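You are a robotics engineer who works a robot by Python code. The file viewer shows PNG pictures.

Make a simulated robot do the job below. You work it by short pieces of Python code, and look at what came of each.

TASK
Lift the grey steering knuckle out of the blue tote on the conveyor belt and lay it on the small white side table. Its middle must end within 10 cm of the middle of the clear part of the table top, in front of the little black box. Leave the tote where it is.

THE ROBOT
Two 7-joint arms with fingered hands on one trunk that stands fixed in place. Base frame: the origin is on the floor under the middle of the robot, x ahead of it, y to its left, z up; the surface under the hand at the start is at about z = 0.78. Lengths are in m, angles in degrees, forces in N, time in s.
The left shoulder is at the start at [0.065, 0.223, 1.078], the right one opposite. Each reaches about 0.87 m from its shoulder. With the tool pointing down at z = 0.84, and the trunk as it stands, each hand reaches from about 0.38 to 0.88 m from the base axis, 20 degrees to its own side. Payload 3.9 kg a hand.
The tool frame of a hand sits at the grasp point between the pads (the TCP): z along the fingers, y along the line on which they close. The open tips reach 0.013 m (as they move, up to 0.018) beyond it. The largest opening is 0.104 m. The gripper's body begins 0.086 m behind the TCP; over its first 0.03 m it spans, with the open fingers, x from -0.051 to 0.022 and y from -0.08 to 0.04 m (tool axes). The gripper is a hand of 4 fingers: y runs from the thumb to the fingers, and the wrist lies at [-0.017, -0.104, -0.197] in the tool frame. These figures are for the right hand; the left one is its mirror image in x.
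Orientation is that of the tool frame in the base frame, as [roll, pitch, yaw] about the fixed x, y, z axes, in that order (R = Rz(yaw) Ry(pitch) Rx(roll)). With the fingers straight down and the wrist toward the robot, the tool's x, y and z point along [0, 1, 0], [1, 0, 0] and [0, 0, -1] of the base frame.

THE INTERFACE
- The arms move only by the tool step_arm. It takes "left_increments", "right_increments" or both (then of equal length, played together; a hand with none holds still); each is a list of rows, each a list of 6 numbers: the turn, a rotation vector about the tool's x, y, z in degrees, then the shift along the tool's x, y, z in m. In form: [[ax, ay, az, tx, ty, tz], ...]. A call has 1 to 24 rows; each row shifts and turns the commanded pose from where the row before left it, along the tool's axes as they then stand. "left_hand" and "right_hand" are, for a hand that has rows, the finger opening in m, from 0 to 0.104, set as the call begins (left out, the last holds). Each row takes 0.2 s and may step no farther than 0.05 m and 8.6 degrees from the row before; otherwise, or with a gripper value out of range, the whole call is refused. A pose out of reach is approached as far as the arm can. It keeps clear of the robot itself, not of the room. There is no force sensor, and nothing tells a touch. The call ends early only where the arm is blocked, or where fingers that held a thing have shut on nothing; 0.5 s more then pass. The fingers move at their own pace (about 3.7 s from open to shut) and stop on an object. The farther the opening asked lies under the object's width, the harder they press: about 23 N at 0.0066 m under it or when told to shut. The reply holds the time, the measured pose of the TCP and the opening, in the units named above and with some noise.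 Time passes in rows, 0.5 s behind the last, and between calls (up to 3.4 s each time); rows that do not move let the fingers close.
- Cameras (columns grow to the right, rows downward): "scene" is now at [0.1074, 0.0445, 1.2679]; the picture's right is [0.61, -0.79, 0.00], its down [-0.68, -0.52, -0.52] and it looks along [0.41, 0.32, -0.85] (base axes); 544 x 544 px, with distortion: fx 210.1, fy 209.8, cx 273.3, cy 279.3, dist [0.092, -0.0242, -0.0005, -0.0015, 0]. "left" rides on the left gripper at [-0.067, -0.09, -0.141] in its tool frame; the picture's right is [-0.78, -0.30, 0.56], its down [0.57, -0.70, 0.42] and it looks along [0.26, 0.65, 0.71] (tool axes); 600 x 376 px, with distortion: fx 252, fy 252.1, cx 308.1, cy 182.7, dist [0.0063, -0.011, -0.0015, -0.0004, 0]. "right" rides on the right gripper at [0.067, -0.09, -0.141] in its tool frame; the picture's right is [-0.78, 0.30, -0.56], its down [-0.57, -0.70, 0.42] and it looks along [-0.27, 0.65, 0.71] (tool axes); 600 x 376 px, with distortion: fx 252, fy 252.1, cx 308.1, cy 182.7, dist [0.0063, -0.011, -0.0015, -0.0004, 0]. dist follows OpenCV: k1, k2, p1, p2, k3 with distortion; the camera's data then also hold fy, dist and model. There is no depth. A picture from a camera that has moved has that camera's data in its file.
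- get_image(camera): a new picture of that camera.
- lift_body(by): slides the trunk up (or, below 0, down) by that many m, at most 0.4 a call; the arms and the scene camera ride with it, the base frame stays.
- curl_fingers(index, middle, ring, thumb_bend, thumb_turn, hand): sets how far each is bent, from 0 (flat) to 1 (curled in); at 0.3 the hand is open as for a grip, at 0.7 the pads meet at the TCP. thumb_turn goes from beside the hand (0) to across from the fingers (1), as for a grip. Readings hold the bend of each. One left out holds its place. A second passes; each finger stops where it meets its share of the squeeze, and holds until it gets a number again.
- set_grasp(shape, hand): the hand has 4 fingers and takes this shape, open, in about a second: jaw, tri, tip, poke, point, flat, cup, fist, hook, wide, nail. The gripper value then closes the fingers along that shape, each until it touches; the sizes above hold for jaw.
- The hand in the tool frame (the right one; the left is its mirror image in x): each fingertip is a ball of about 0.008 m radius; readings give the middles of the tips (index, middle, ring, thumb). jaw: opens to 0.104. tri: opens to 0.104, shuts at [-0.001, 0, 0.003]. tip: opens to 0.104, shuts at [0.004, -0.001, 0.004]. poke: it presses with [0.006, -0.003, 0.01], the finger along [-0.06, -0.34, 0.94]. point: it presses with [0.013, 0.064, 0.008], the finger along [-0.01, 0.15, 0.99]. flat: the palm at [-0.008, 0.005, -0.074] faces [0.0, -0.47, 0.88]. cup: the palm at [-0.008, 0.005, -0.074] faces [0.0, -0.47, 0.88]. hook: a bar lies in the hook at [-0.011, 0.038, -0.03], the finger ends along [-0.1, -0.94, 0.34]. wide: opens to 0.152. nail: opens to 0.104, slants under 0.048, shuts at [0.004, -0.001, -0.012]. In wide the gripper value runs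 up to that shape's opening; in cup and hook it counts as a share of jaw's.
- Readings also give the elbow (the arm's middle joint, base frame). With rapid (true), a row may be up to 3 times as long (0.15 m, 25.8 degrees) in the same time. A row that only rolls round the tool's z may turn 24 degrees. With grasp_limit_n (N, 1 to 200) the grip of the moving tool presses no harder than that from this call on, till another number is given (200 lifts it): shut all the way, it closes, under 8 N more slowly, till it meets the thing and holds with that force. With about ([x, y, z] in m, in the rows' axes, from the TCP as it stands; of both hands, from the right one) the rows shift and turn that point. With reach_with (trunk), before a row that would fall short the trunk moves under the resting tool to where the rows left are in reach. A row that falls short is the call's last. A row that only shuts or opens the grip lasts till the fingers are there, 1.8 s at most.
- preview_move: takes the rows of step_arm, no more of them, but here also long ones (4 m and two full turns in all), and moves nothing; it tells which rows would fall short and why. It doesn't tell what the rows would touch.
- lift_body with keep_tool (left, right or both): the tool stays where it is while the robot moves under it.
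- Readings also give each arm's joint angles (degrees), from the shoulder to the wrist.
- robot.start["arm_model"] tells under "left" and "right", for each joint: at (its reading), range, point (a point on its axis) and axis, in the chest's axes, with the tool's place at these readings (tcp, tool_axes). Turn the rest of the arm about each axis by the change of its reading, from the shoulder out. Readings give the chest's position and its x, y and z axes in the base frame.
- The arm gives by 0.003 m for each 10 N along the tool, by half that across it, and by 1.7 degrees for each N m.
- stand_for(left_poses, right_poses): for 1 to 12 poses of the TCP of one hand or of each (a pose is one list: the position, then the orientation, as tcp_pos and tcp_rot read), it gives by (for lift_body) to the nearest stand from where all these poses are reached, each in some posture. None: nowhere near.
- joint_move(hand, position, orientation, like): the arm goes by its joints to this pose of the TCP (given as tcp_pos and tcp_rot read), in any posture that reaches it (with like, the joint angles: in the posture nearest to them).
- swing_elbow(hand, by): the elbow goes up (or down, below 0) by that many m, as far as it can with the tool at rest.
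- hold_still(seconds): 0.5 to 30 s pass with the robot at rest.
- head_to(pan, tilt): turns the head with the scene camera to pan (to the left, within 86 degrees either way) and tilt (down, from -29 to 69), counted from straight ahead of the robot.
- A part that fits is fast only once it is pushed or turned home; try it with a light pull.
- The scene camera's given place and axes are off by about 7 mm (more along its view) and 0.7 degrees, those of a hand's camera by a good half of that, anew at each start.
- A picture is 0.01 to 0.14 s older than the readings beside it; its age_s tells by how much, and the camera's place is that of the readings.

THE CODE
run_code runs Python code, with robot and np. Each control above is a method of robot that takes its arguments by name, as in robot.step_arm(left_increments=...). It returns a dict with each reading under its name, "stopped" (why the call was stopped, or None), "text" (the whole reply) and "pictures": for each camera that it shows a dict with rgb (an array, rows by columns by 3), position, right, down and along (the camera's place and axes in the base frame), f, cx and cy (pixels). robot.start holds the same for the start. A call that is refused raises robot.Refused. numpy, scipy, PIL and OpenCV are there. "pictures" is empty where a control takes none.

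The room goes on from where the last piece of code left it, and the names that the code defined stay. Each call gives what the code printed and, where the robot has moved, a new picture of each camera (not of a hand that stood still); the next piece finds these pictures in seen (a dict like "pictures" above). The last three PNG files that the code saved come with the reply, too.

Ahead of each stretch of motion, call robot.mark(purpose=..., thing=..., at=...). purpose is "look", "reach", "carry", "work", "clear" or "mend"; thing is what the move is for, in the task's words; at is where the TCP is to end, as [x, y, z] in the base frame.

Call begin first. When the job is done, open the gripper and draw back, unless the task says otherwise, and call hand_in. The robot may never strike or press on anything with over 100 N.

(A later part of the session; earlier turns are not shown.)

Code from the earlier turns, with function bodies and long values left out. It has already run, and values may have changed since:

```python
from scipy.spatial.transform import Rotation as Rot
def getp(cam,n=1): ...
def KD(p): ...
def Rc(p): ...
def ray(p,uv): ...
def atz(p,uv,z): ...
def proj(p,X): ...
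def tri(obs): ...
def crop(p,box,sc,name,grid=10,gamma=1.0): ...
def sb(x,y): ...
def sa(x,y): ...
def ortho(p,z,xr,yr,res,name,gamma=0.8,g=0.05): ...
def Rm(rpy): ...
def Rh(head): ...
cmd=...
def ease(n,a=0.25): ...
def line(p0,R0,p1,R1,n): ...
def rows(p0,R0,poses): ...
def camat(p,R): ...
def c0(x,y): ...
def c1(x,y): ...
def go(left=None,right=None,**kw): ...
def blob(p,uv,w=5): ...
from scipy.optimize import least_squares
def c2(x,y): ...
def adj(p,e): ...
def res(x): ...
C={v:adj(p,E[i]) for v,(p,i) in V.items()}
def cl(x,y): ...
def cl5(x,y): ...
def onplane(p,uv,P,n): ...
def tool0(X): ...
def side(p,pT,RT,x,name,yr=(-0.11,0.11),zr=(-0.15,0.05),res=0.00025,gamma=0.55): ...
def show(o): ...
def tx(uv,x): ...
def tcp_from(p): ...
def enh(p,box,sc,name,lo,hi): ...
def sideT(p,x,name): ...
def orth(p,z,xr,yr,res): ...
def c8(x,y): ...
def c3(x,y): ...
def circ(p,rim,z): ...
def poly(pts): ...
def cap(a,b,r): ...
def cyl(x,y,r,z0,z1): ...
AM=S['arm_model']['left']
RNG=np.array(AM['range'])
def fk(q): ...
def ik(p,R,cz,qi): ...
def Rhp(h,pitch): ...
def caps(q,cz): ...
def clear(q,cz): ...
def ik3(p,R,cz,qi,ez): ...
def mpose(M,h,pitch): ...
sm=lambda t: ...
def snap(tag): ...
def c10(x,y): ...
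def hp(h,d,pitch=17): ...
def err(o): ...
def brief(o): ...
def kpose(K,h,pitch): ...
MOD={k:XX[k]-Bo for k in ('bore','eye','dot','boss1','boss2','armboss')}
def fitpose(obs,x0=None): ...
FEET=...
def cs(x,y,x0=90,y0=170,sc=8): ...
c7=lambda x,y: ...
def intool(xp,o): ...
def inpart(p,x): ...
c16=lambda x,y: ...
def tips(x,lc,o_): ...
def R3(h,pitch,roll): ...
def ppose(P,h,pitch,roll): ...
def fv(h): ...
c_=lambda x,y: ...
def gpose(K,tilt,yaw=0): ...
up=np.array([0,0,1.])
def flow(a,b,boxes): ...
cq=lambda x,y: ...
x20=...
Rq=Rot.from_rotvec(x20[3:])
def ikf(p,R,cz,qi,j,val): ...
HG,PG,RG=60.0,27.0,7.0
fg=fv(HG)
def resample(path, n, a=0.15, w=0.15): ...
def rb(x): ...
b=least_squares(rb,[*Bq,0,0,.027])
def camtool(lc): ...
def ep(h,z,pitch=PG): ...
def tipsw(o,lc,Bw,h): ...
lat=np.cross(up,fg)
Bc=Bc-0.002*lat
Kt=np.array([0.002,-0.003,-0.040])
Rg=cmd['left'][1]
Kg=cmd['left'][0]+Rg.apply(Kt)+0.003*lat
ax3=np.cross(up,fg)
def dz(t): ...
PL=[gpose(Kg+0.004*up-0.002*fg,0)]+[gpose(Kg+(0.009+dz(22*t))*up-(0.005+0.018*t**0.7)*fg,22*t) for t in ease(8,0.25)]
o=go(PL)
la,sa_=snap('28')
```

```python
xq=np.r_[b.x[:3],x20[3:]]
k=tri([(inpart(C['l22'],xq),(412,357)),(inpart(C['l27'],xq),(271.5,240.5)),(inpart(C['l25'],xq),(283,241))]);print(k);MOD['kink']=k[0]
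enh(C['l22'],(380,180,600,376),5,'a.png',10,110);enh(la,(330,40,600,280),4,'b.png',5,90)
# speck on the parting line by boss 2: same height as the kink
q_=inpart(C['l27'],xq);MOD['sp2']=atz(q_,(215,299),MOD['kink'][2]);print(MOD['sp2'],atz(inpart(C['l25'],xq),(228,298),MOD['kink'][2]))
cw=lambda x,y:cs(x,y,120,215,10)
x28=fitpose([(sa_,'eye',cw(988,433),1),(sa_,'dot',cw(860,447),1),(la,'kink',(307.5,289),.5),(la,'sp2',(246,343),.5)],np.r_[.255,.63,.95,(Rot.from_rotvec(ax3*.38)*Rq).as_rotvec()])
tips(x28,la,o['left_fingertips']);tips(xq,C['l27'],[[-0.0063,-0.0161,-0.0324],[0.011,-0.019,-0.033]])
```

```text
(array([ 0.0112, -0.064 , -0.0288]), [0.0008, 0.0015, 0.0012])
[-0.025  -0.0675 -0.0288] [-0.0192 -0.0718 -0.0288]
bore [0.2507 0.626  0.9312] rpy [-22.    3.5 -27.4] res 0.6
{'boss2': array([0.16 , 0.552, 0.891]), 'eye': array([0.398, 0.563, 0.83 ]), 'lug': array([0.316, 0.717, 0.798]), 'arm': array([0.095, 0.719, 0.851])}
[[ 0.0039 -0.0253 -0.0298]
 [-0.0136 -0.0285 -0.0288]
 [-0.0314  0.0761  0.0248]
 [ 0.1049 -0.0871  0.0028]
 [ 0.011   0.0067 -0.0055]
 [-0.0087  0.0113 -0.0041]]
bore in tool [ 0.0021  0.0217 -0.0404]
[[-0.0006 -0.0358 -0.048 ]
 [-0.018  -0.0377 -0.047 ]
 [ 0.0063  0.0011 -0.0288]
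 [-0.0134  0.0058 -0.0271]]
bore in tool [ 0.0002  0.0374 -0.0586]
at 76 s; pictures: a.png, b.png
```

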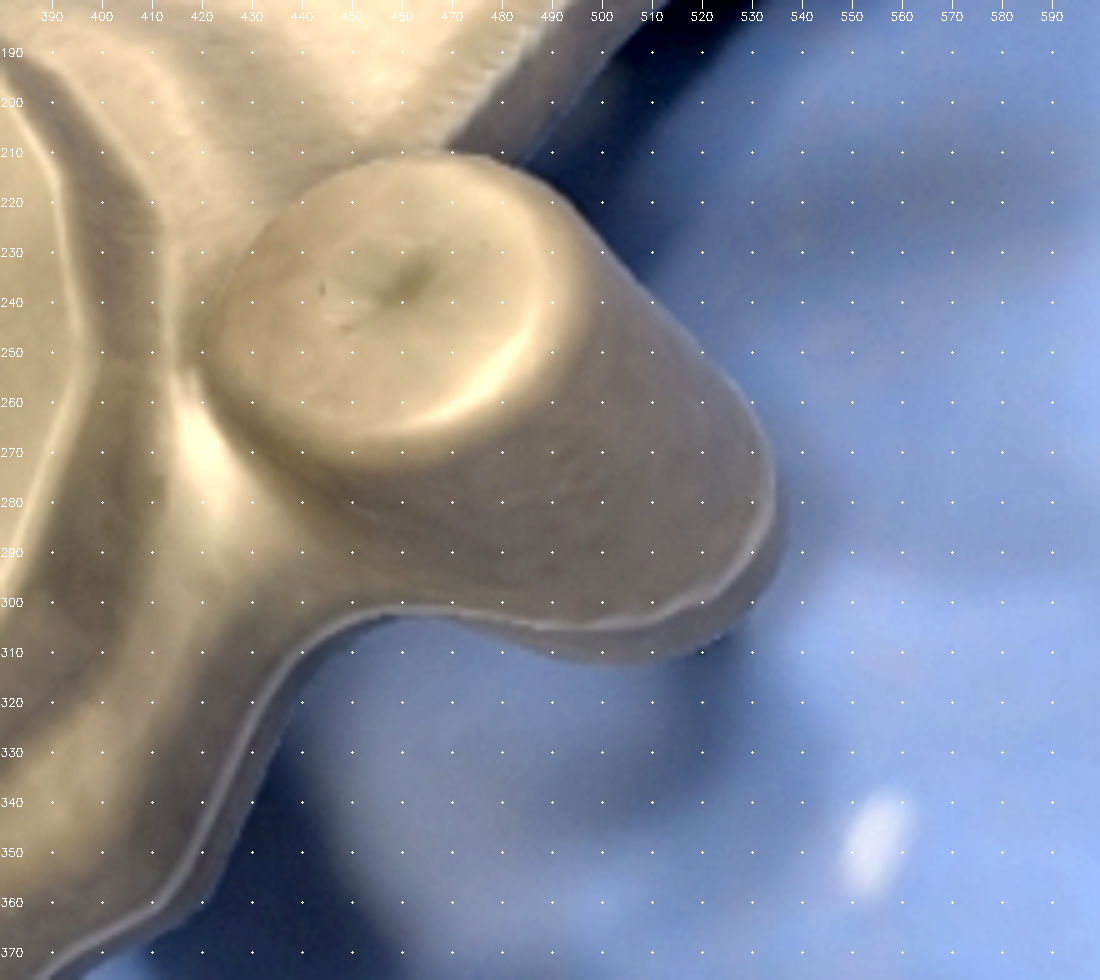

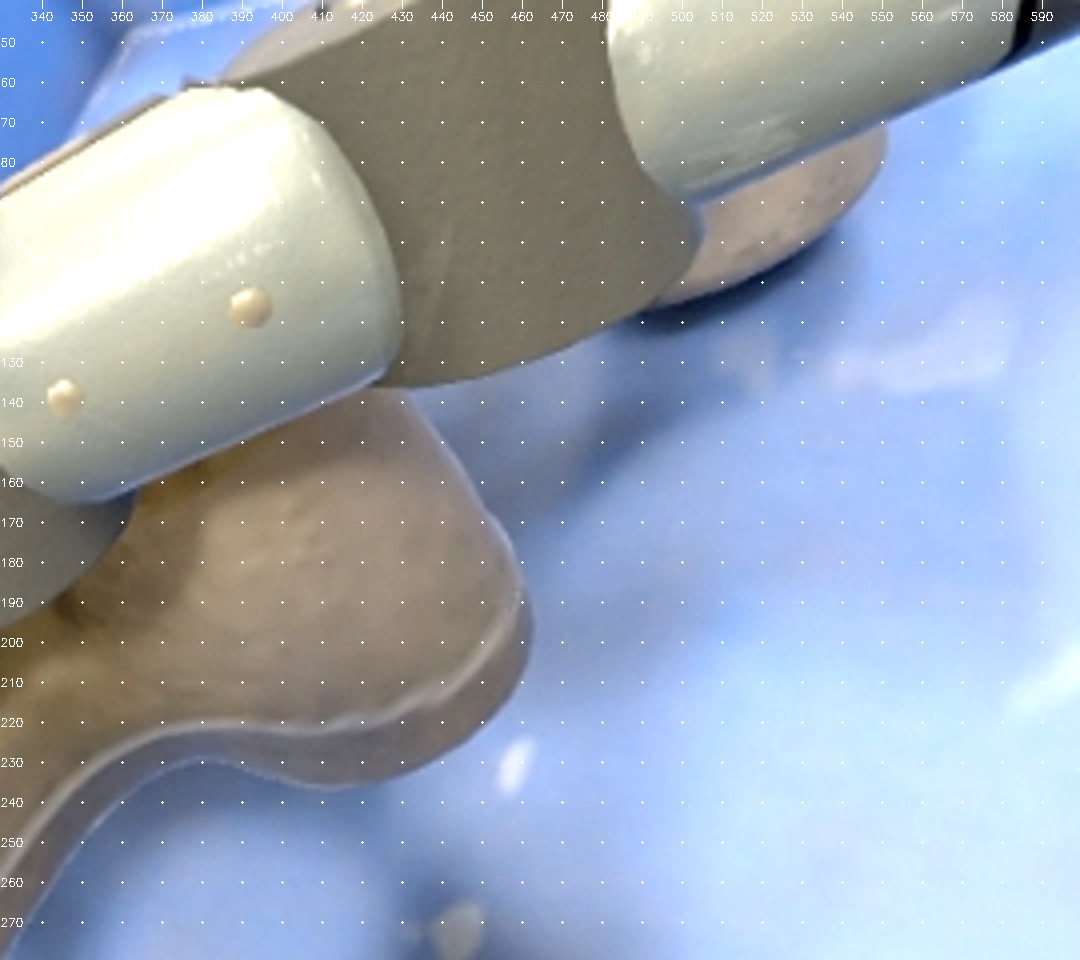

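```python
zP=-0.0288
a5=lambda x,y:cs(x,y,380,180,5);a4=lambda x,y:cs(x,y,150,150,4);b4=lambda x,y:cs(x,y,330,40,4)
cur=[atz(inpart(C['l22'],xq),a5(*q),zP) for q in [(772,480),(762,535),(715,590),(640,622),(560,629),(480,618),(400,611),(340,626),(290,668),(250,735),(220,800),(190,855),(162,888)]]
cur+=[atz(inpart(C['l27'],xq),a4(*q),zP) for q in [(440,405),(370,455),(310,520),(265,595),(242,670),(228,760),(215,850)]]
cur=np.array(cur);print(cur[:,:2])
dense=np.concatenate([np.linspace(a,b_,12) for a,b_ in zip(cur,cur[1:])])
def fit2(lc,pl,obs,x0,floor=None):
    def r_(x):
        R=Rot.from_rotvec(x[3:]);uv=proj(lc,x[:3]+R.apply(cur));A,Bb=uv[:-1],uv[1:];out=[]
        for q in np.array(pl):
            t=np.clip(((q-A)*(Bb-A)).sum(1)/((Bb-A)**2).sum(1),0,1);d=q-A-t[:,None]*(Bb-A);i=np.argmin((d**2).sum(1));e=(Bb-A)[i]/np.linalg.norm((Bb-A)[i]);out.append(0.3*(d[i,0]*e[1]-d[i,1]*e[0]))
        for p,k,q,w in obs: out+=list((proj(p,x[:3]+R.apply(MOD[k]))[0]-q)*w)
        if floor: 
            n=R.apply([0,0,1]);out.append(((x[:3]+R.apply(FEET['lug']))[2]-0.016*np.hypot(*n[:2])-floor)*500)
        return np.array(out)
    z=least_squares(r_,x0,x_scale=[.01]*3+[.1]*3);R=Rot.from_rotvec(z.x[3:]);print('bore',z.x[:3],'rpy',R.as_euler('xyz',degrees=True).round(1),'res',np.abs(z.fun).max().round(1))
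    print({k:(z.x[:3]+R.apply(v)).round(3) for k,v in FEET.items()});return z.x
pl=[b4(*q) for q in [(513,600),(495,655),(440,700),(370,725),(290,731),(200,724),(120,742),(60,785)]]+[a4(*q) for q in [(740,412),(680,500),(560,608),(480,670),(410,750),(378,840)]]
obs=[(sa_,'eye',cw(988,433),1),(sa_,'dot',cw(860,447),1),(la,'kink',(307.5,289),.3),(la,'sp2',(246,343),.2)]
for fl in (None,0.81):
    x28=fit2(la,pl,obs,x28,fl);tips(x28,la,o['left_fingertips'])
```

```text
[[ 0.0772 -0.0623]
 [ 0.0733 -0.0654]
 [ 0.0675 -0.067 ]
 [ 0.0614 -0.066 ]
 [ 0.0559 -0.0631]
 [ 0.0511 -0.0586]
 [ 0.0456 -0.0541]
 [ 0.04   -0.0521]
 [ 0.0335 -0.0528]
 [ 0.0267 -0.0561]
 [ 0.0209 -0.0597]
 [ 0.0158 -0.0624]
 [ 0.0118 -0.0636]
 [ 0.0013 -0.0613]
 [-0.0105 -0.0585]
 [-0.0198 -0.0607]
 [-0.0245 -0.0674]
 [-0.0237 -0.0765]
 [-0.0203 -0.0871]
 [-0.0174 -0.0956]]
bore [0.2532 0.6222 0.9392] rpy [-16.4   5.9 -28.7] res 2.0
{'boss2': array([0.161, 0.556, 0.89 ]), 'eye': array([0.399, 0.566, 0.833]), 'lug': array([0.323, 0.724, 0.817]), 'arm': array([0.102, 0.728, 0.868])}
[[ 0.0022 -0.0236 -0.0344]
 [-0.0153 -0.0269 -0.0339]
 [-0.0362  0.0823  0.0081]
 [ 0.102  -0.0809  0.0089]
 [ 0.008   0.0106 -0.013 ]
 [-0.0118  0.0152 -0.0131]]
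bore in tool [-0.0011  0.0206 -0.049 ]
bore [0.2532 0.6224 0.9384] rpy [-17.1   5.7 -28.8] res 2.0
{'boss2': array([0.161, 0.555, 0.89 ]), 'eye': array([0.399, 0.565, 0.832]), 'lug': array([0.322, 0.723, 0.815]), 'arm': array([0.101, 0.728, 0.866])}
[[ 0.0022 -0.0236 -0.0339]
 [-0.0153 -0.0269 -0.0334]
 [-0.0363  0.0818  0.0098]
 [ 0.1021 -0.0812  0.0085]
 [ 0.008   0.0104 -0.0122]
 [-0.0118  0.015  -0.0121]]
bore in tool [-0.0011  0.0206 -0.0482]
at 76 s; pictures: none, as the robot has not moved
```

```python
Kt=np.array([0.003,-0.016,-0.033]);K28=cmd['left'][0]+cmd['left'][1].apply(Kt)
Hf=lambda t:0.2*np.sin(np.radians(t))+0.055*np.cos(np.radians(t))
PL=[gpose(K28+(Hf(18+32*t)-Hf(18))*up-0.01*t*fg,22+30*t) for t in ease(10,0.25)]
print(robot.preview_move(left_increments=rows(*cmd['left'],PL))['text'][:60])
o=go(PL);brief(o);print(o['left_fingertips'][3],o['chest position'])
la,sa_=snap('29');enh(la,(150,120,500,376),4,'c.png',0,110);crop(sa_,(110,215,230,310),10,'b.png',10,0.7)
```

```text
every row is in reach
left fingertips at the last pose, as n
{'stopped': None, 'clock': 78.4, 'left_tcp_pos': [0.2248, 0.587, 0.9582], 'left_tcp_rot': [-154.6, -4.4, 144.5], 'left_finger_gap': 0.1088, 'left_shape': 'fingers', 'left_bend': [0.85, 0.86, 0.0, 0.03, 0.0], 'left_fingertips': [[-0.006, -0.0118, -0.0259], [0.0104, -0.016, -0.0284], [0.0395, 0.0975, -0.0248], [-0.1067, -0.0446, -0.0892]], 'left_joint angles': [-58.0, 89.0, 1.4, 107.5, 57.2, -36.7, 75.4], 'left_elbow': [-0.0057, 0.5003, 1.4453], "left joints allow a turn about the tool's z of": [20.0, -140.0], 'chest position': [0.0016, 0.0049, 1.4243]}
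78.4 None [0.85, 0.86, 0.0, 0.03, 0.0] [[-0.006, -0.0118, -0.0259], [0.0104, -0.016, -0.0284], [0.0395, 0.0975, -0.0248]]
cmd [0.2253 0.5854 0.9662] err [-0.0005  0.0016 -0.008 ] rot err [ 0.19  0.08 -0.07] {'fore': 0.228, 'link': 0.228, 'house': 0.228, 'elbow': 0.392}
[-0.1067, -0.0446, -0.0892] [0.0016, 0.0049, 1.4243]
at 78 s; pictures: scene, left, c.png, b.png
```

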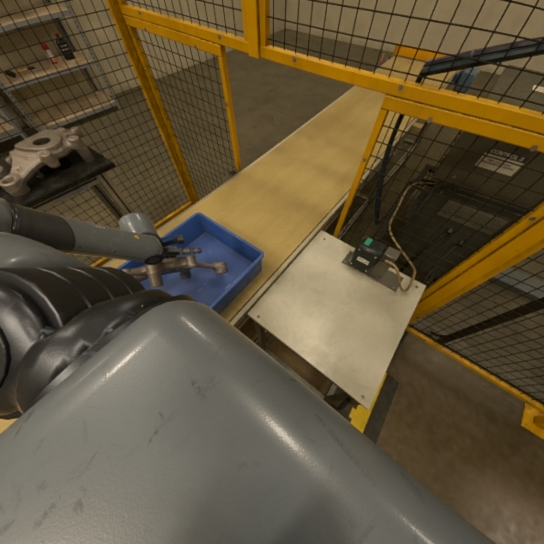

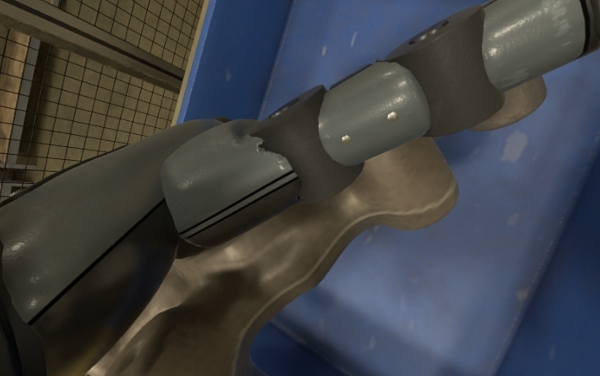

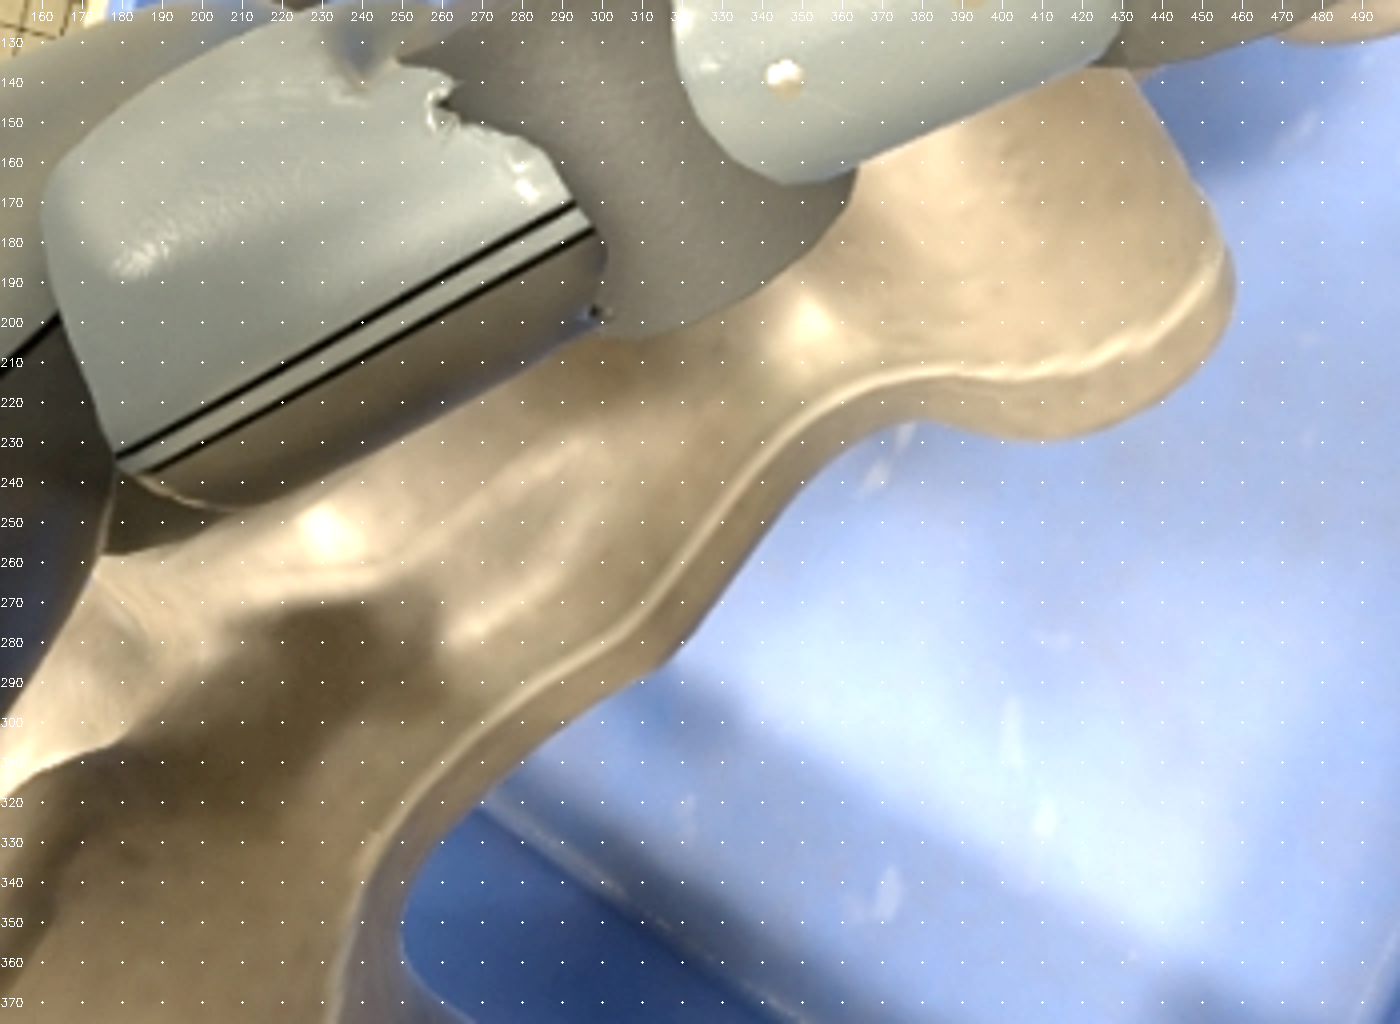

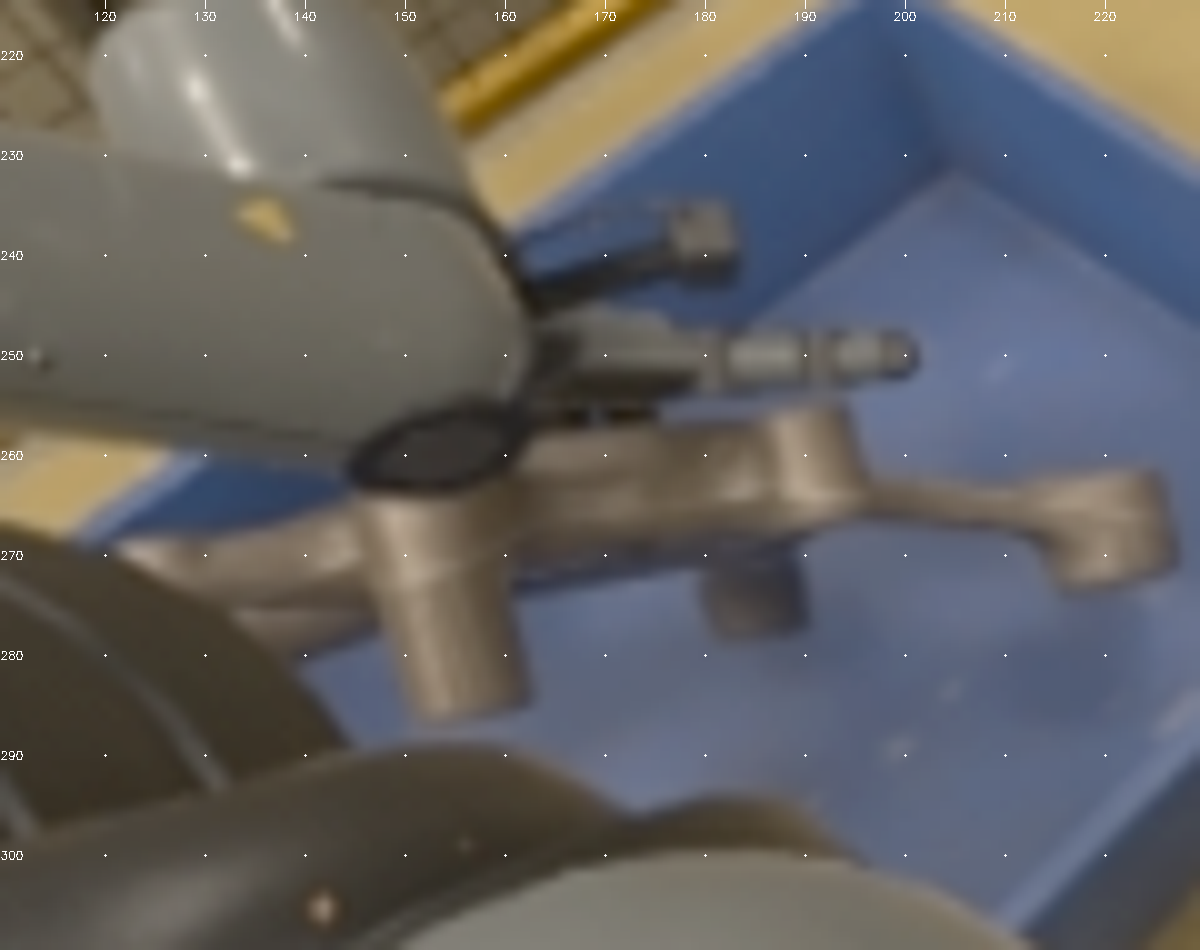

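```python
import inspect
print(cmd['left'][0], cmd['left'][1].as_euler('xyz',degrees=True))
print(Kt, ax3, fg, lat)
L,S=snap('now')
```

```text
[0.2253 0.5854 0.9662] [-154.7922   -4.303   144.4735]
[ 0.003 -0.016 -0.033] [-0.866  0.5    0.   ] [0.5   0.866 0.   ] [-0.866  0.5    0.   ]
at 78 s; pictures: none, as the robot has not moved
```

```python
print(MOD, FEET)
from PIL import Image
Image.fromarray(L['rgb'].astype(np.uint8)).resize((1200,752),Image.LANCZOS).save('l.png')
Image.fromarray(S['rgb'].astype(np.uint8)).resize((1088,1088),Image.LANCZOS).save('s.png')
print(S['position'],S['along'])
```

```text
{'bore': array([ 0.0001, -0.0001, -0.0001]), 'eye': array([ 0.1658,  0.046 , -0.0395]), 'dot': array([ 0.1122,  0.0386, -0.0295]), 'boss1': array([ 0.0663, -0.0476, -0.0015]), 'boss2': array([-0.0452, -0.0814, -0.0041]), 'armboss': array([-0.1286, -0.0336, -0.014 ]), 'foot': array([-0.0434, -0.0834, -0.0794]), 'lug': array([ 0.024 ,  0.152 , -0.0547]), 'nub': array([-0.0222,  0.0832, -0.0155]), 'L1': array([ 0.0246,  0.0486, -0.0007]), 'L2': array([ 0.0213,  0.0565, -0.0007]), 'four': array([-0.0209,  0.0324, -0.0007]), 'speck': array([-0.0548,  0.0421, -0.0076]), 'kink': array([ 0.0112, -0.064 , -0.0288]), 'sp2': array([-0.025 , -0.0675, -0.0288])} {'boss2': array([-0.0437, -0.0833, -0.0805]), 'eye': array([ 0.1653,  0.0457, -0.0805]), 'lug': array([ 0.0243,  0.1517, -0.0805]), 'arm': array([-0.1757,  0.0447, -0.0805])}
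[0.1099 0.0499 1.6134] [ 0.4085  0.3074 -0.8594]
at 78 s; pictures: l.png, s.png
```

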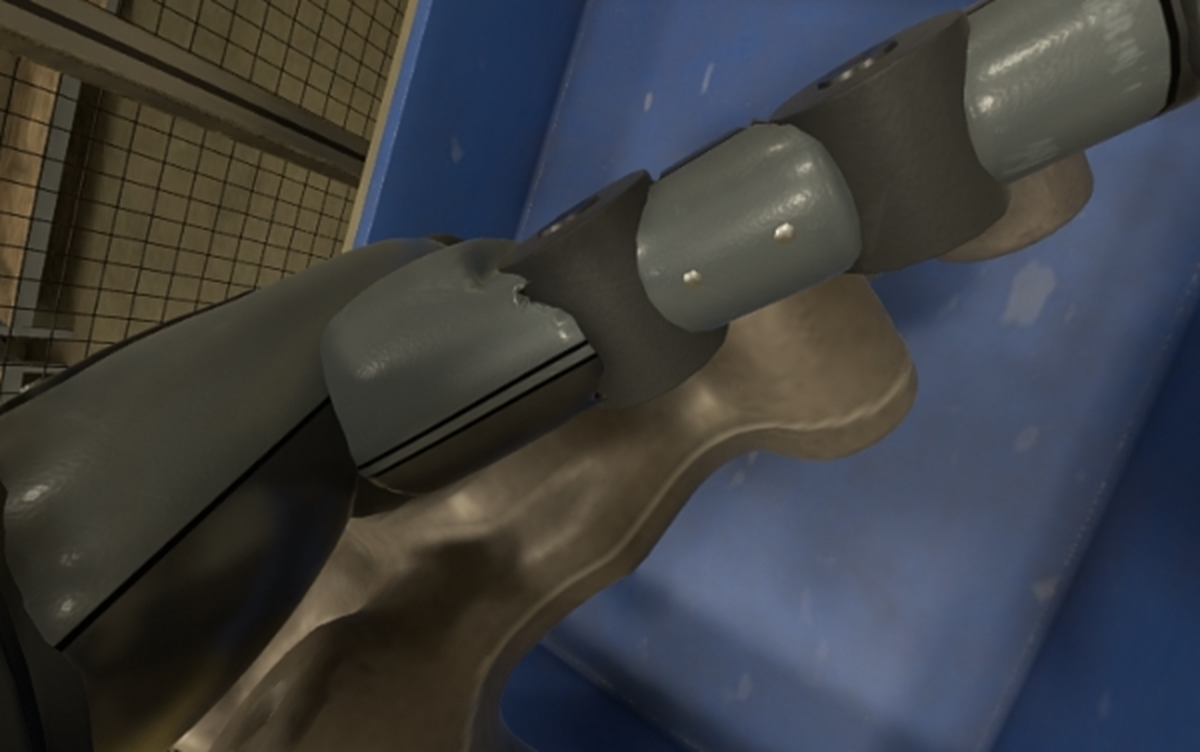

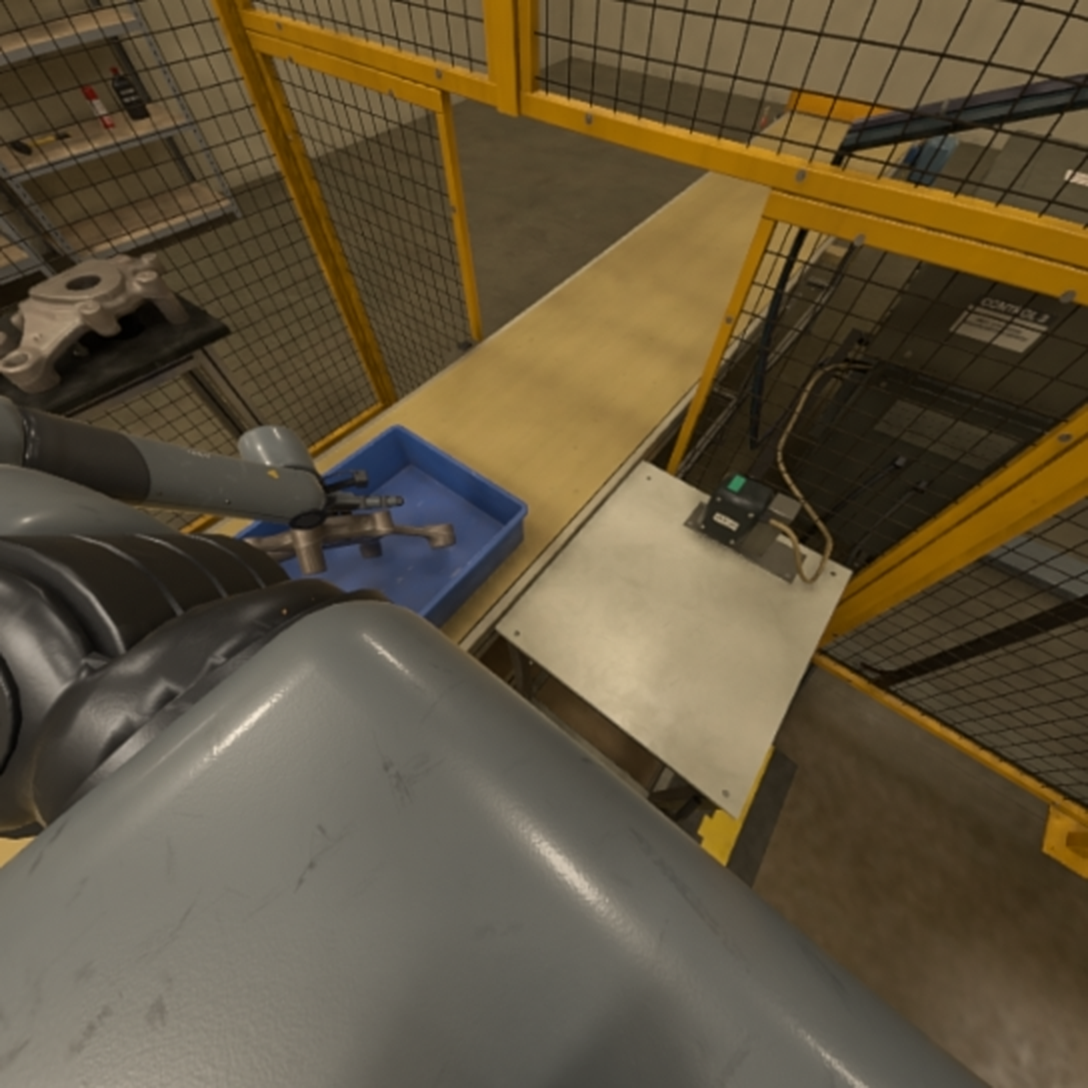

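```python
crop(S,(105,215,245,305),8,'s.png',gamma=0.7)
K0=cmd['left'][0]+cmd['left'][1].apply(Kt);print('K',K0,[ (t,round(Hf(t),4)) for t in (40,50,60,65,70,75)] )
print(RNG)
print({k:o[k] for k in o if k not in('pictures','text')})
print([k for k in C])
```

```text
K [0.2249 0.5852 1.003 ] [(40, np.float64(0.1707)), (50, np.float64(0.1886)), (60, np.float64(0.2007)), (65, np.float64(0.2045)), (70, np.float64(0.2067)), (75, np.float64(0.2074))]
[[ -66.  170.]
 [ -23.  147.]
 [-147.  147.]
 [   2.  144.]
 [-164.  164.]
 [-115.  115.]
 [-172.  172.]]
{'stopped': None, 'clock': 78.4, 'left_tcp_pos': [0.2248, 0.587, 0.9582], 'left_tcp_rot': [-154.6, -4.4, 144.5], 'left_finger_gap': 0.1088, 'left_shape': 'fingers', 'left_bend': [0.85, 0.86, 0.0, 0.03, 0.0], 'left_fingertips': [[-0.006, -0.0118, -0.0259], [0.0104, -0.016, -0.0284], [0.0395, 0.0975, -0.0248], [-0.1067, -0.0446, -0.0892]], 'left_joint angles': [-58.0, 89.0, 1.4, 107.5, 57.2, -36.7, 75.4], 'left_elbow': [-0.0057, 0.5003, 1.4453], 'right_tcp_pos': [0.4707, -0.2565, 1.3976], 'right_tcp_rot': [-180.0, 0.2, 90.0], 'right_finger_gap': 0.1035, 'right_shape': 'jaw', 'right_bend': [0.3, 0.3, 0.3, 0.3, 0.98], 'right_fingertips': [[0.0117, 0.0594, 0.0022], [-0.0105, 0.0597, 0.0048], [-0.0354, 0.0598, 0.0001], [0.0001, -0.0602, 0.0009]], 'right_joint angles': [79.2, 109.8, -56.0, 120.4, -83.4, 69.7, -144.0], 'right_elbow': [0.1044, -0.4933, 1.5418], "left joints allow a turn about the tool's z of": [20.0, -140.0], 'trunk travel left (down, up)': [-0.88, 0.06], 'chest position': [0.0016, 0.0049, 1.4243], 'chest axes': [[1.0, 0.0, -0.0014], [0.0, 1.0, -0.0033], [0.0014, 0.0033, 1.0]], 'head pan, tilt': [37.8, 58.7]}
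['s', 's1', 's2', 'l', 'l2', 'r', 'r2', 'l3', 's3', 'l4', 's4', 'l5', 'l6', 's6', 'l7', 'l8', 's8', 'l10', 's10', 'l11', 's11', 'l12', 's12', 'l13', 's13', 'l14', 's14', 'l15', 's15', 'l16', 's16', 'l17', 's17', 'l18', 's18', 'l19', 's19', 'l20', 's20', 'l21', 's21', 'l22', 's22', 'l23', 's23', 'l24', 's24', 'l25', 's25', 'l26', 's26', 'l27', 's27', 'l28', 's28', 'l29', 's29', 'lnow', 'snow']
at 78 s; pictures: s.png
```

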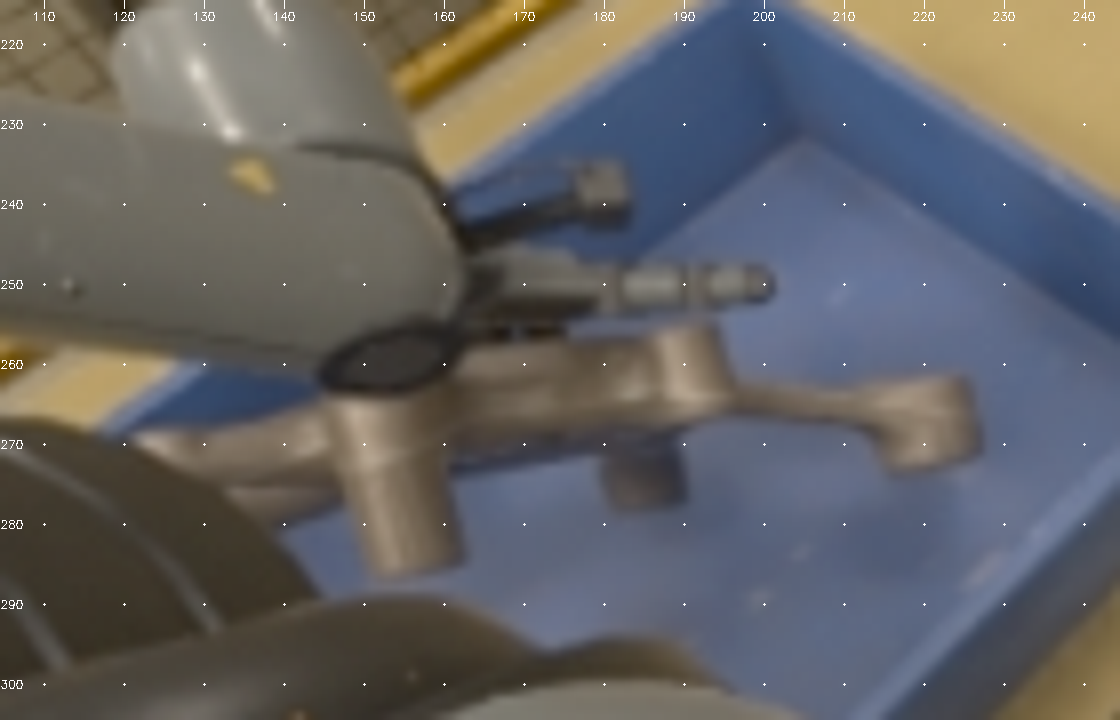

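```python
q0=np.array(o['left_joint angles']);cz0=o['chest position'][2]
Df=lambda t:0.2*np.cos(np.radians(t))-0.055*np.sin(np.radians(t))
t_,R_,P_,A_=fk(q0);print(P_+[0,0,cz0], t_+[0,0,cz0])
def laypath(h,mid=(0.543,0.067),tmax=70):
    f=fv(h);Kf=np.r_[mid,0.78]-f*0.06
    lugc=Kf+f*0.2
    return [gpose(lugc-f*Df(t)+up*Hf(t),t,h-60) for t in np.linspace(tmax,0,8)]
for cz in (1.424,1.32,1.22):
  for h in (0,20,40,60,80):
    q=q0.copy();res=[];qs=[]
    pre=[gpose(K0+fg*0.06+up*0.17,70,0)]
    lp=laypath(h)
    pre+=line(*pre[0],lp[0][0]+up*0.1,lp[0][1],4)
    for p,R in pre+lp:
        q,e=ik(p,R,cz,q);res.append(round(e));qs.append(q)
    print(cz,h,res,qs[5].round(),qs[-1].round())
```

```text
[[0.0698 0.1534 1.4244]
 [0.0645 0.2227 1.4251]
 [0.051  0.3039 1.3979]
 [0.0424 0.5028 1.3508]
 [0.1289 0.49   1.4224]
 [0.3068 0.4619 1.5808]
 [0.3399 0.4619 1.5369]] [0.4112 0.445  1.3843]
1.424 0 [0, 0, 0, 0, 14, 34, 0, 0, 0, 0, 0, 0, 0] [  28.   26. -139.    5.   65.   -5.   83.] [ -38.   28.  -96.   30. -111.   20.  169.]
1.424 20 [0, 0, 0, 0, 1, 22, 0, 0, 0, 0, 0, 0, 2] [  25.   31. -135.    5.   65.   -8.   97.] [ -36.   11.  -84.   17. -114.    5.  169.]
1.424 40 [0, 0, 0, 0, 0, 2, 0, 0, 0, 0, 0, 0, 21] [  22.   34. -128.    5.   63.  -13.  110.] [ -28.   -1.  -68.    5. -114.   -6.  169.]
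1.424 60 [0, 0, 0, 0, 0, 0, 0, 0, 0, 0, 0, 20, 52] [ -4.  34. -75.  32.  11. -31. 128.] [ -24.   -7.  -53.    5. -113.  -11.  169.]
1.424 80 [0, 0, 0, 0, 0, 0, 0, 0, 0, 0, 19, 52, 85] [-18.  36. -69.  52.   6. -37. 148.] [ -17.  -13.  -29.    5. -119.  -14.  169.]
1.32 0 [0, 0, 0, 0, 2, 13, 0, 0, 0, 0, 0, 0, 0] [  35.   28. -132.    5.   65.  -19.   80.] [  -8.   54. -144.   64.  -59.  -12.  168.]
1.32 20 [0, 0, 0, 0, 0, 0, 0, 0, 0, 0, 0, 0, 0] [  31.   32. -122.    5.   59.  -24.   94.] [ -10.   41. -139.   56.  -49.  -29.  169.]
1.32 40 [0, 0, 0, 0, 0, 0, 0, 0, 0, 0, 0, 0, 0] [ 10.  38. -84.  31.  24. -39. 115.] [ -14.   24. -126.   38.  -51.  -38.  169.]
1.32 60 [0, 0, 0, 0, 0, 0, 0, 0, 0, 0, 0, 0, 5] [ -2.  44. -78.  51.  22. -44. 137.] [ -18.  -10.  -60.    5. -108.  -29.  169.]
1.32 80 [0, 0, 0, 0, 0, 0, 0, 0, 0, 0, 0, 11, 42] [-14.  47. -73.  68.  20. -47. 159.] [ -10.  -16.  -33.    5. -117.  -31.  169.]
1.22 0 [0, 0, 0, 0, 0, 2, 0, 0, 0, 0, 0, 0, 0] [  43.   30. -125.    5.   65.  -31.   79.] [  -0.   63. -144.   85.  -50.  -20.  161.]
1.22 20 [0, 0, 0, 0, 0, 0, 0, 0, 0, 0, 0, 0, 0] [ 27.  38. -93.  24.  35. -44. 100.] [  -8.   48. -133.   75.  -47.  -38.  158.]
1.22 40 [0, 0, 0, 0, 0, 0, 0, 0, 0, 0, 0, 0, 0] [ 16.  47. -87.  43.  35. -48. 123.] [  -1.   35. -134.   63.  -33.  -55.  169.]
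1.22 60 [0, 0, 0, 0, 0, 0, 0, 0, 0, 0, 0, 0, 0] [  5.  55. -82.  61.  37. -51. 146.] [  -5.   18. -118.   40.  -41.  -60.  169.]
1.22 80 [0, 0, 0, 0, 8, 10, 34, 56, 74, 0, 0, 0, 6] [  44.   86. -144.   77.   82.  -11.  169.] [  -3.  -13.  -50.    5. -100.  -49.  169.]
at 78 s; pictures: none, as the robot has not moved
```

```python
path=[]
for u in np.linspace(0,1,40):
    t=50+20*u
    K=K0+fg*(Df(50)-Df(t))*0.95+up*(Hf(t)-Hf(50)+0.006*u)
    path.append(gpose(K,52+18*u))
Kl=K.copy()
for u in np.linspace(0,1,10)[1:]:
    path.append(gpose(Kl+up*0.022*u+fg*0.008*u,70))
P1=resample(path,14,0.25)
pv=robot.preview_move(left_increments=rows(*cmd['left'],P1));print(pv['text'])
q=q0.copy()
for p,R in P1[::3]+P1[-1:]:
    q,e=ik(p,R,cz0,q);print(p,q.round(),round(e,1),clear(q,cz0))
print(Kl)
```

```text
every row is in reach
left fingertips at the last pose, as now bent (base frame): [[0.267, 0.641, 1.041], [0.253, 0.65, 1.046], [0.275, 0.733, 0.968], [0.362, 0.595, 1.105]]
[0.2258 0.5862 0.9669] [-63.  35. -12.  81.  -7. -30.  72.] 0.0 {'fore': 0.188, 'link': 0.243, 'house': 0.235, 'elbow': 0.188}
[0.2326 0.598  0.9755] [-59.  40. -11.  76.  -3. -35.  71.] 0.0 {'fore': 0.195, 'link': 0.264, 'house': 0.236, 'elbow': 0.195}
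[0.2427 0.6156 0.9854] [-54.  47. -10.  66.   1. -41.  69.] 0.0 {'fore': 0.211, 'link': 0.273, 'house': 0.223, 'elbow': 0.21}
[0.253  0.6334 0.9937] [-48.  54. -11.  54.   4. -44.  67.] 0.0 {'fore': 0.232, 'link': 0.261, 'house': 0.211, 'elbow': 0.23}
[0.2565 0.6394 1.0128] [-47.  56. -11.  54.   5. -47.  67.] 0.0 {'fore': 0.243, 'link': 0.278, 'house': 0.227, 'elbow': 0.239}
[0.2567 0.6398 1.0141] [-47.  56. -11.  54.   5. -47.  67.] 0.0 {'fore': 0.244, 'link': 0.279, 'house': 0.228, 'elbow': 0.24}
[0.258  0.6426 1.0272]
at 78 s; pictures: scene
```

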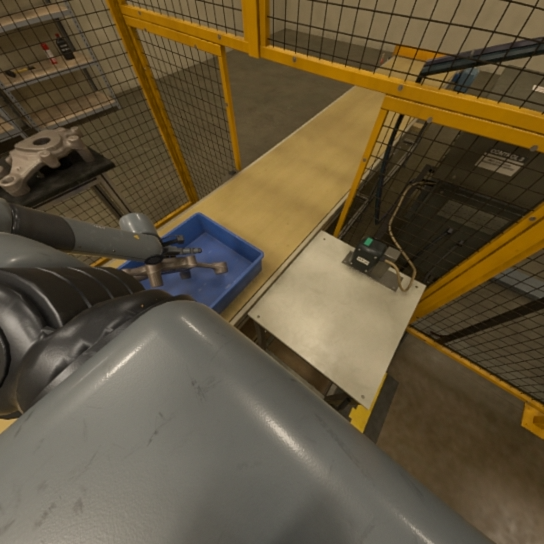

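```python
q0=np.array(AM['at']);qc=np.array(o['left_joint angles'])
print(fk(qc)[0]+[0,0,cz0],o['left_tcp_pos'])
q=qc.copy()
for p,R in P1[::3]+P1[-1:]:
    q,e=ik(p,R,cz0,q);print(p,q.round(),round(e,1),clear(q,cz0))
qa=q
for cz in (1.424,1.32,1.22):
  for h in (0,20,40,60):
    q=qa.copy();res=[];qs=[]
    pre=[gpose(K0+fg*0.06+up*0.17,70,0)]
    lp=laypath(h,(0.535,0.07))
    pre+=line(*pre[0],lp[0][0]+up*0.1,lp[0][1],6)
    for p,R in pre+lp:
        q,e=ik(p,R,cz,q);res.append(round(e));qs.append(q)
    print(cz,h,res,qs[0].round(),qs[7].round(),qs[-1].round())
```

```text
[0.2234 0.5836 0.9611] [0.2248, 0.587, 0.9582]
[0.2258 0.5862 0.9669] [-59.  90.   3. 107.  60. -37.  74.] 0.0 {'fore': 0.235, 'link': 0.235, 'house': 0.235, 'elbow': 0.398}
[0.2326 0.598  0.9755] [-54.  91.   3. 103.  75. -41.  60.] 0.0 {'fore': 0.257, 'link': 0.257, 'house': 0.236, 'elbow': 0.402}
[0.2427 0.6156 0.9854] [-41.  87.  -1.  93.  87. -53.  45.] 0.0 {'fore': 0.288, 'link': 0.273, 'house': 0.223, 'elbow': 0.391}
[0.253  0.6334 0.9937] [-26.  83.  -6.  81.  92. -65.  35.] 0.0 {'fore': 0.286, 'link': 0.261, 'house': 0.211, 'elbow': 0.375}
[0.2565 0.6394 1.0128] [-28.  85.  -3.  82.  94. -66.  34.] 0.0 {'fore': 0.3, 'link': 0.278, 'house': 0.227, 'elbow': 0.39}
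[0.2567 0.6398 1.0141] [-28.  85.  -3.  82.  94. -66.  34.] 0.0 {'fore': 0.301, 'link': 0.279, 'house': 0.228, 'elbow': 0.391}
1.424 0 [0, 0, 0, 0, 0, 0, 8, 28, 0, 0, 0, 0, 0, 0, 0] [-48.  79.  36.  95.  89. -87.  38.] [ 70.   4. -88.  21.  90. -65.  25.] [  37.   22. -110.   60.  -32.  -65.  134.]
1.424 20 [0, 0, 0, 0, 0, 0, 0, 16, 0, 0, 0, 0, 0, 0, 0] [-48.  79.  36.  95.  89. -87.  38.] [ 68.   9. -84.  21.  90. -68.  39.] [  42.    8. -118.   53.   -4.  -79.  139.]
1.424 40 [0, 0, 0, 0, 0, 0, 0, 0, 0, 0, 0, 0, 0, 0, 0] [-48.  79.  36.  95.  89. -87.  38.] [ 57.  15. -52.  33.  61. -78.  56.] [  34.  -14. -106.   17.    2.  -77.  135.]
1.424 60 [0, 0, 0, 0, 0, 0, 0, 0, 0, 0, 0, 0, 0, 0, 27] [-48.  79.  36.  95.  89. -87.  38.] [ 42.  29. -47.  63.  57. -83.  84.] [  47.  -19. -144.   20.   62.  -79.  144.]
1.32 0 [0, 0, 0, 0, 48, 141, 175, 217, 193, 177, 170, 173, 185, 206, 234] [ -45.   76.   51.   97.   88. -105.   38.] [-63. 144.  44. 120.  73. -22.  79.] [-63. 144.  20. 128. -23. -30. 150.]
1.32 20 [0, 0, 0, 0, 33, 118, 150, 192, 176, 167, 168, 179, 197, 222, 251] [ -45.   76.   51.   97.   88. -105.   38.] [-63. 144.  43. 118.  79. -24.  92.] [-63. 144.  22. 132.  -5. -35. 149.]
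1.32 40 [0, 0, 0, 0, 15, 90, 118, 162, 155, 157, 167, 186, 210, 239, 271] [ -45.   76.   51.   97.   88. -105.   38.] [-63. 144.  41. 118.  86. -25. 105.] [-63. 144.  25. 135.  13. -40. 152.]
1.32 60 [0, 0, 0, 0, 0, 58, 84, 130, 133, 146, 167, 193, 223, 256, 290] [ -45.   76.   51.   97.   88. -105.   38.] [-63. 144.  39. 118.  92. -27. 118.] [-63. 144.  29. 137.  30. -43. 158.]
1.22 0 [0, 0, 0, 0, 28, 117, 150, 175, 147, 124, 111, 108, 116, 134, 159] [ -58.   85.   70.   92.   97. -112.   38.] [-63. 144.  55. 116.  90. -31.  66.] [-63. 144.  25. 131. -16. -36. 144.]
1.22 20 [0, 0, 0, 0, 13, 94, 124, 150, 129, 116, 111, 117, 132, 155, 182] [ -58.   85.   70.   92.   97. -112.   38.] [-63. 144.  54. 113.  96. -34.  79.] [-63. 144.  28. 135.   2. -42. 143.]
1.22 40 [0, 0, 0, 0, 0, 66, 93, 118, 108, 106, 113, 128, 150, 177, 207] [ -58.   85.   70.   92.   97. -112.   38.] [-63. 144.  53. 112. 103. -38.  91.] [-63. 144.  33. 138.  20. -48. 147.]
1.22 60 [0, 0, 0, 0, 0, 34, 57, 84, 85, 96, 115, 139, 168, 199, 231] [ -58.   85.   70.   92.   97. -112.   38.] [-63. 144.  52. 111. 110. -42. 104.] [-63. 144.  38. 138.  37. -52. 154.]
at 78 s; pictures: none, as the robot has not moved
```

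```python
robot.mark(purpose='carry',thing='grey steering knuckle',at=[float(x) for x in P1[-1][0]])
o=go(left=P1);brief(o)
L,S=snap('30')
crop(S,(105,195,245,305),8,'s.png',gamma=0.7)
crop(L,(100,60,600,376),2,'l.png',grid=20,gamma=0.7)
```

```text
{'stopped': None, 'clock': 81.5, 'left_tcp_pos': [0.2557, 0.6395, 1.004], 'left_tcp_rot': [-136.3, -2.5, 144.0], 'left_finger_gap': 0.1102, 'left_shape': 'fingers', 'left_bend': [0.83, 0.86, 0.0, 0.03, 0.0], 'left_fingertips': [[-0.0065, -0.0099, -0.0225], [0.0103, -0.0153, -0.0266], [0.0395, 0.0975, -0.0248], [-0.1067, -0.0446, -0.0892]], 'left_joint angles': [-27.2, 87.5, -7.5, 81.9, 96.6, -63.7, 34.8], 'left_elbow': [0.0412, 0.5121, 1.4078], "left joints allow a turn about the tool's z of": [60.0, -100.0], 'chest position': [0.0032, 0.0063, 1.426]}
81.5 None [0.83, 0.86, 0.0, 0.03, 0.0] [[-0.0065, -0.0099, -0.0225], [0.0103, -0.0153, -0.0266], [0.0395, 0.0975, -0.0248]]
cmd [0.2567 0.6398 1.0141] err [-0.001  -0.0003 -0.0101] rot err [ 0.59 -0.32 -0.5 ] {'fore': 0.298, 'link': 0.275, 'house': 0.224, 'elbow': 0.397}
at 82 s; pictures: scene, left, s.png, l.png
```

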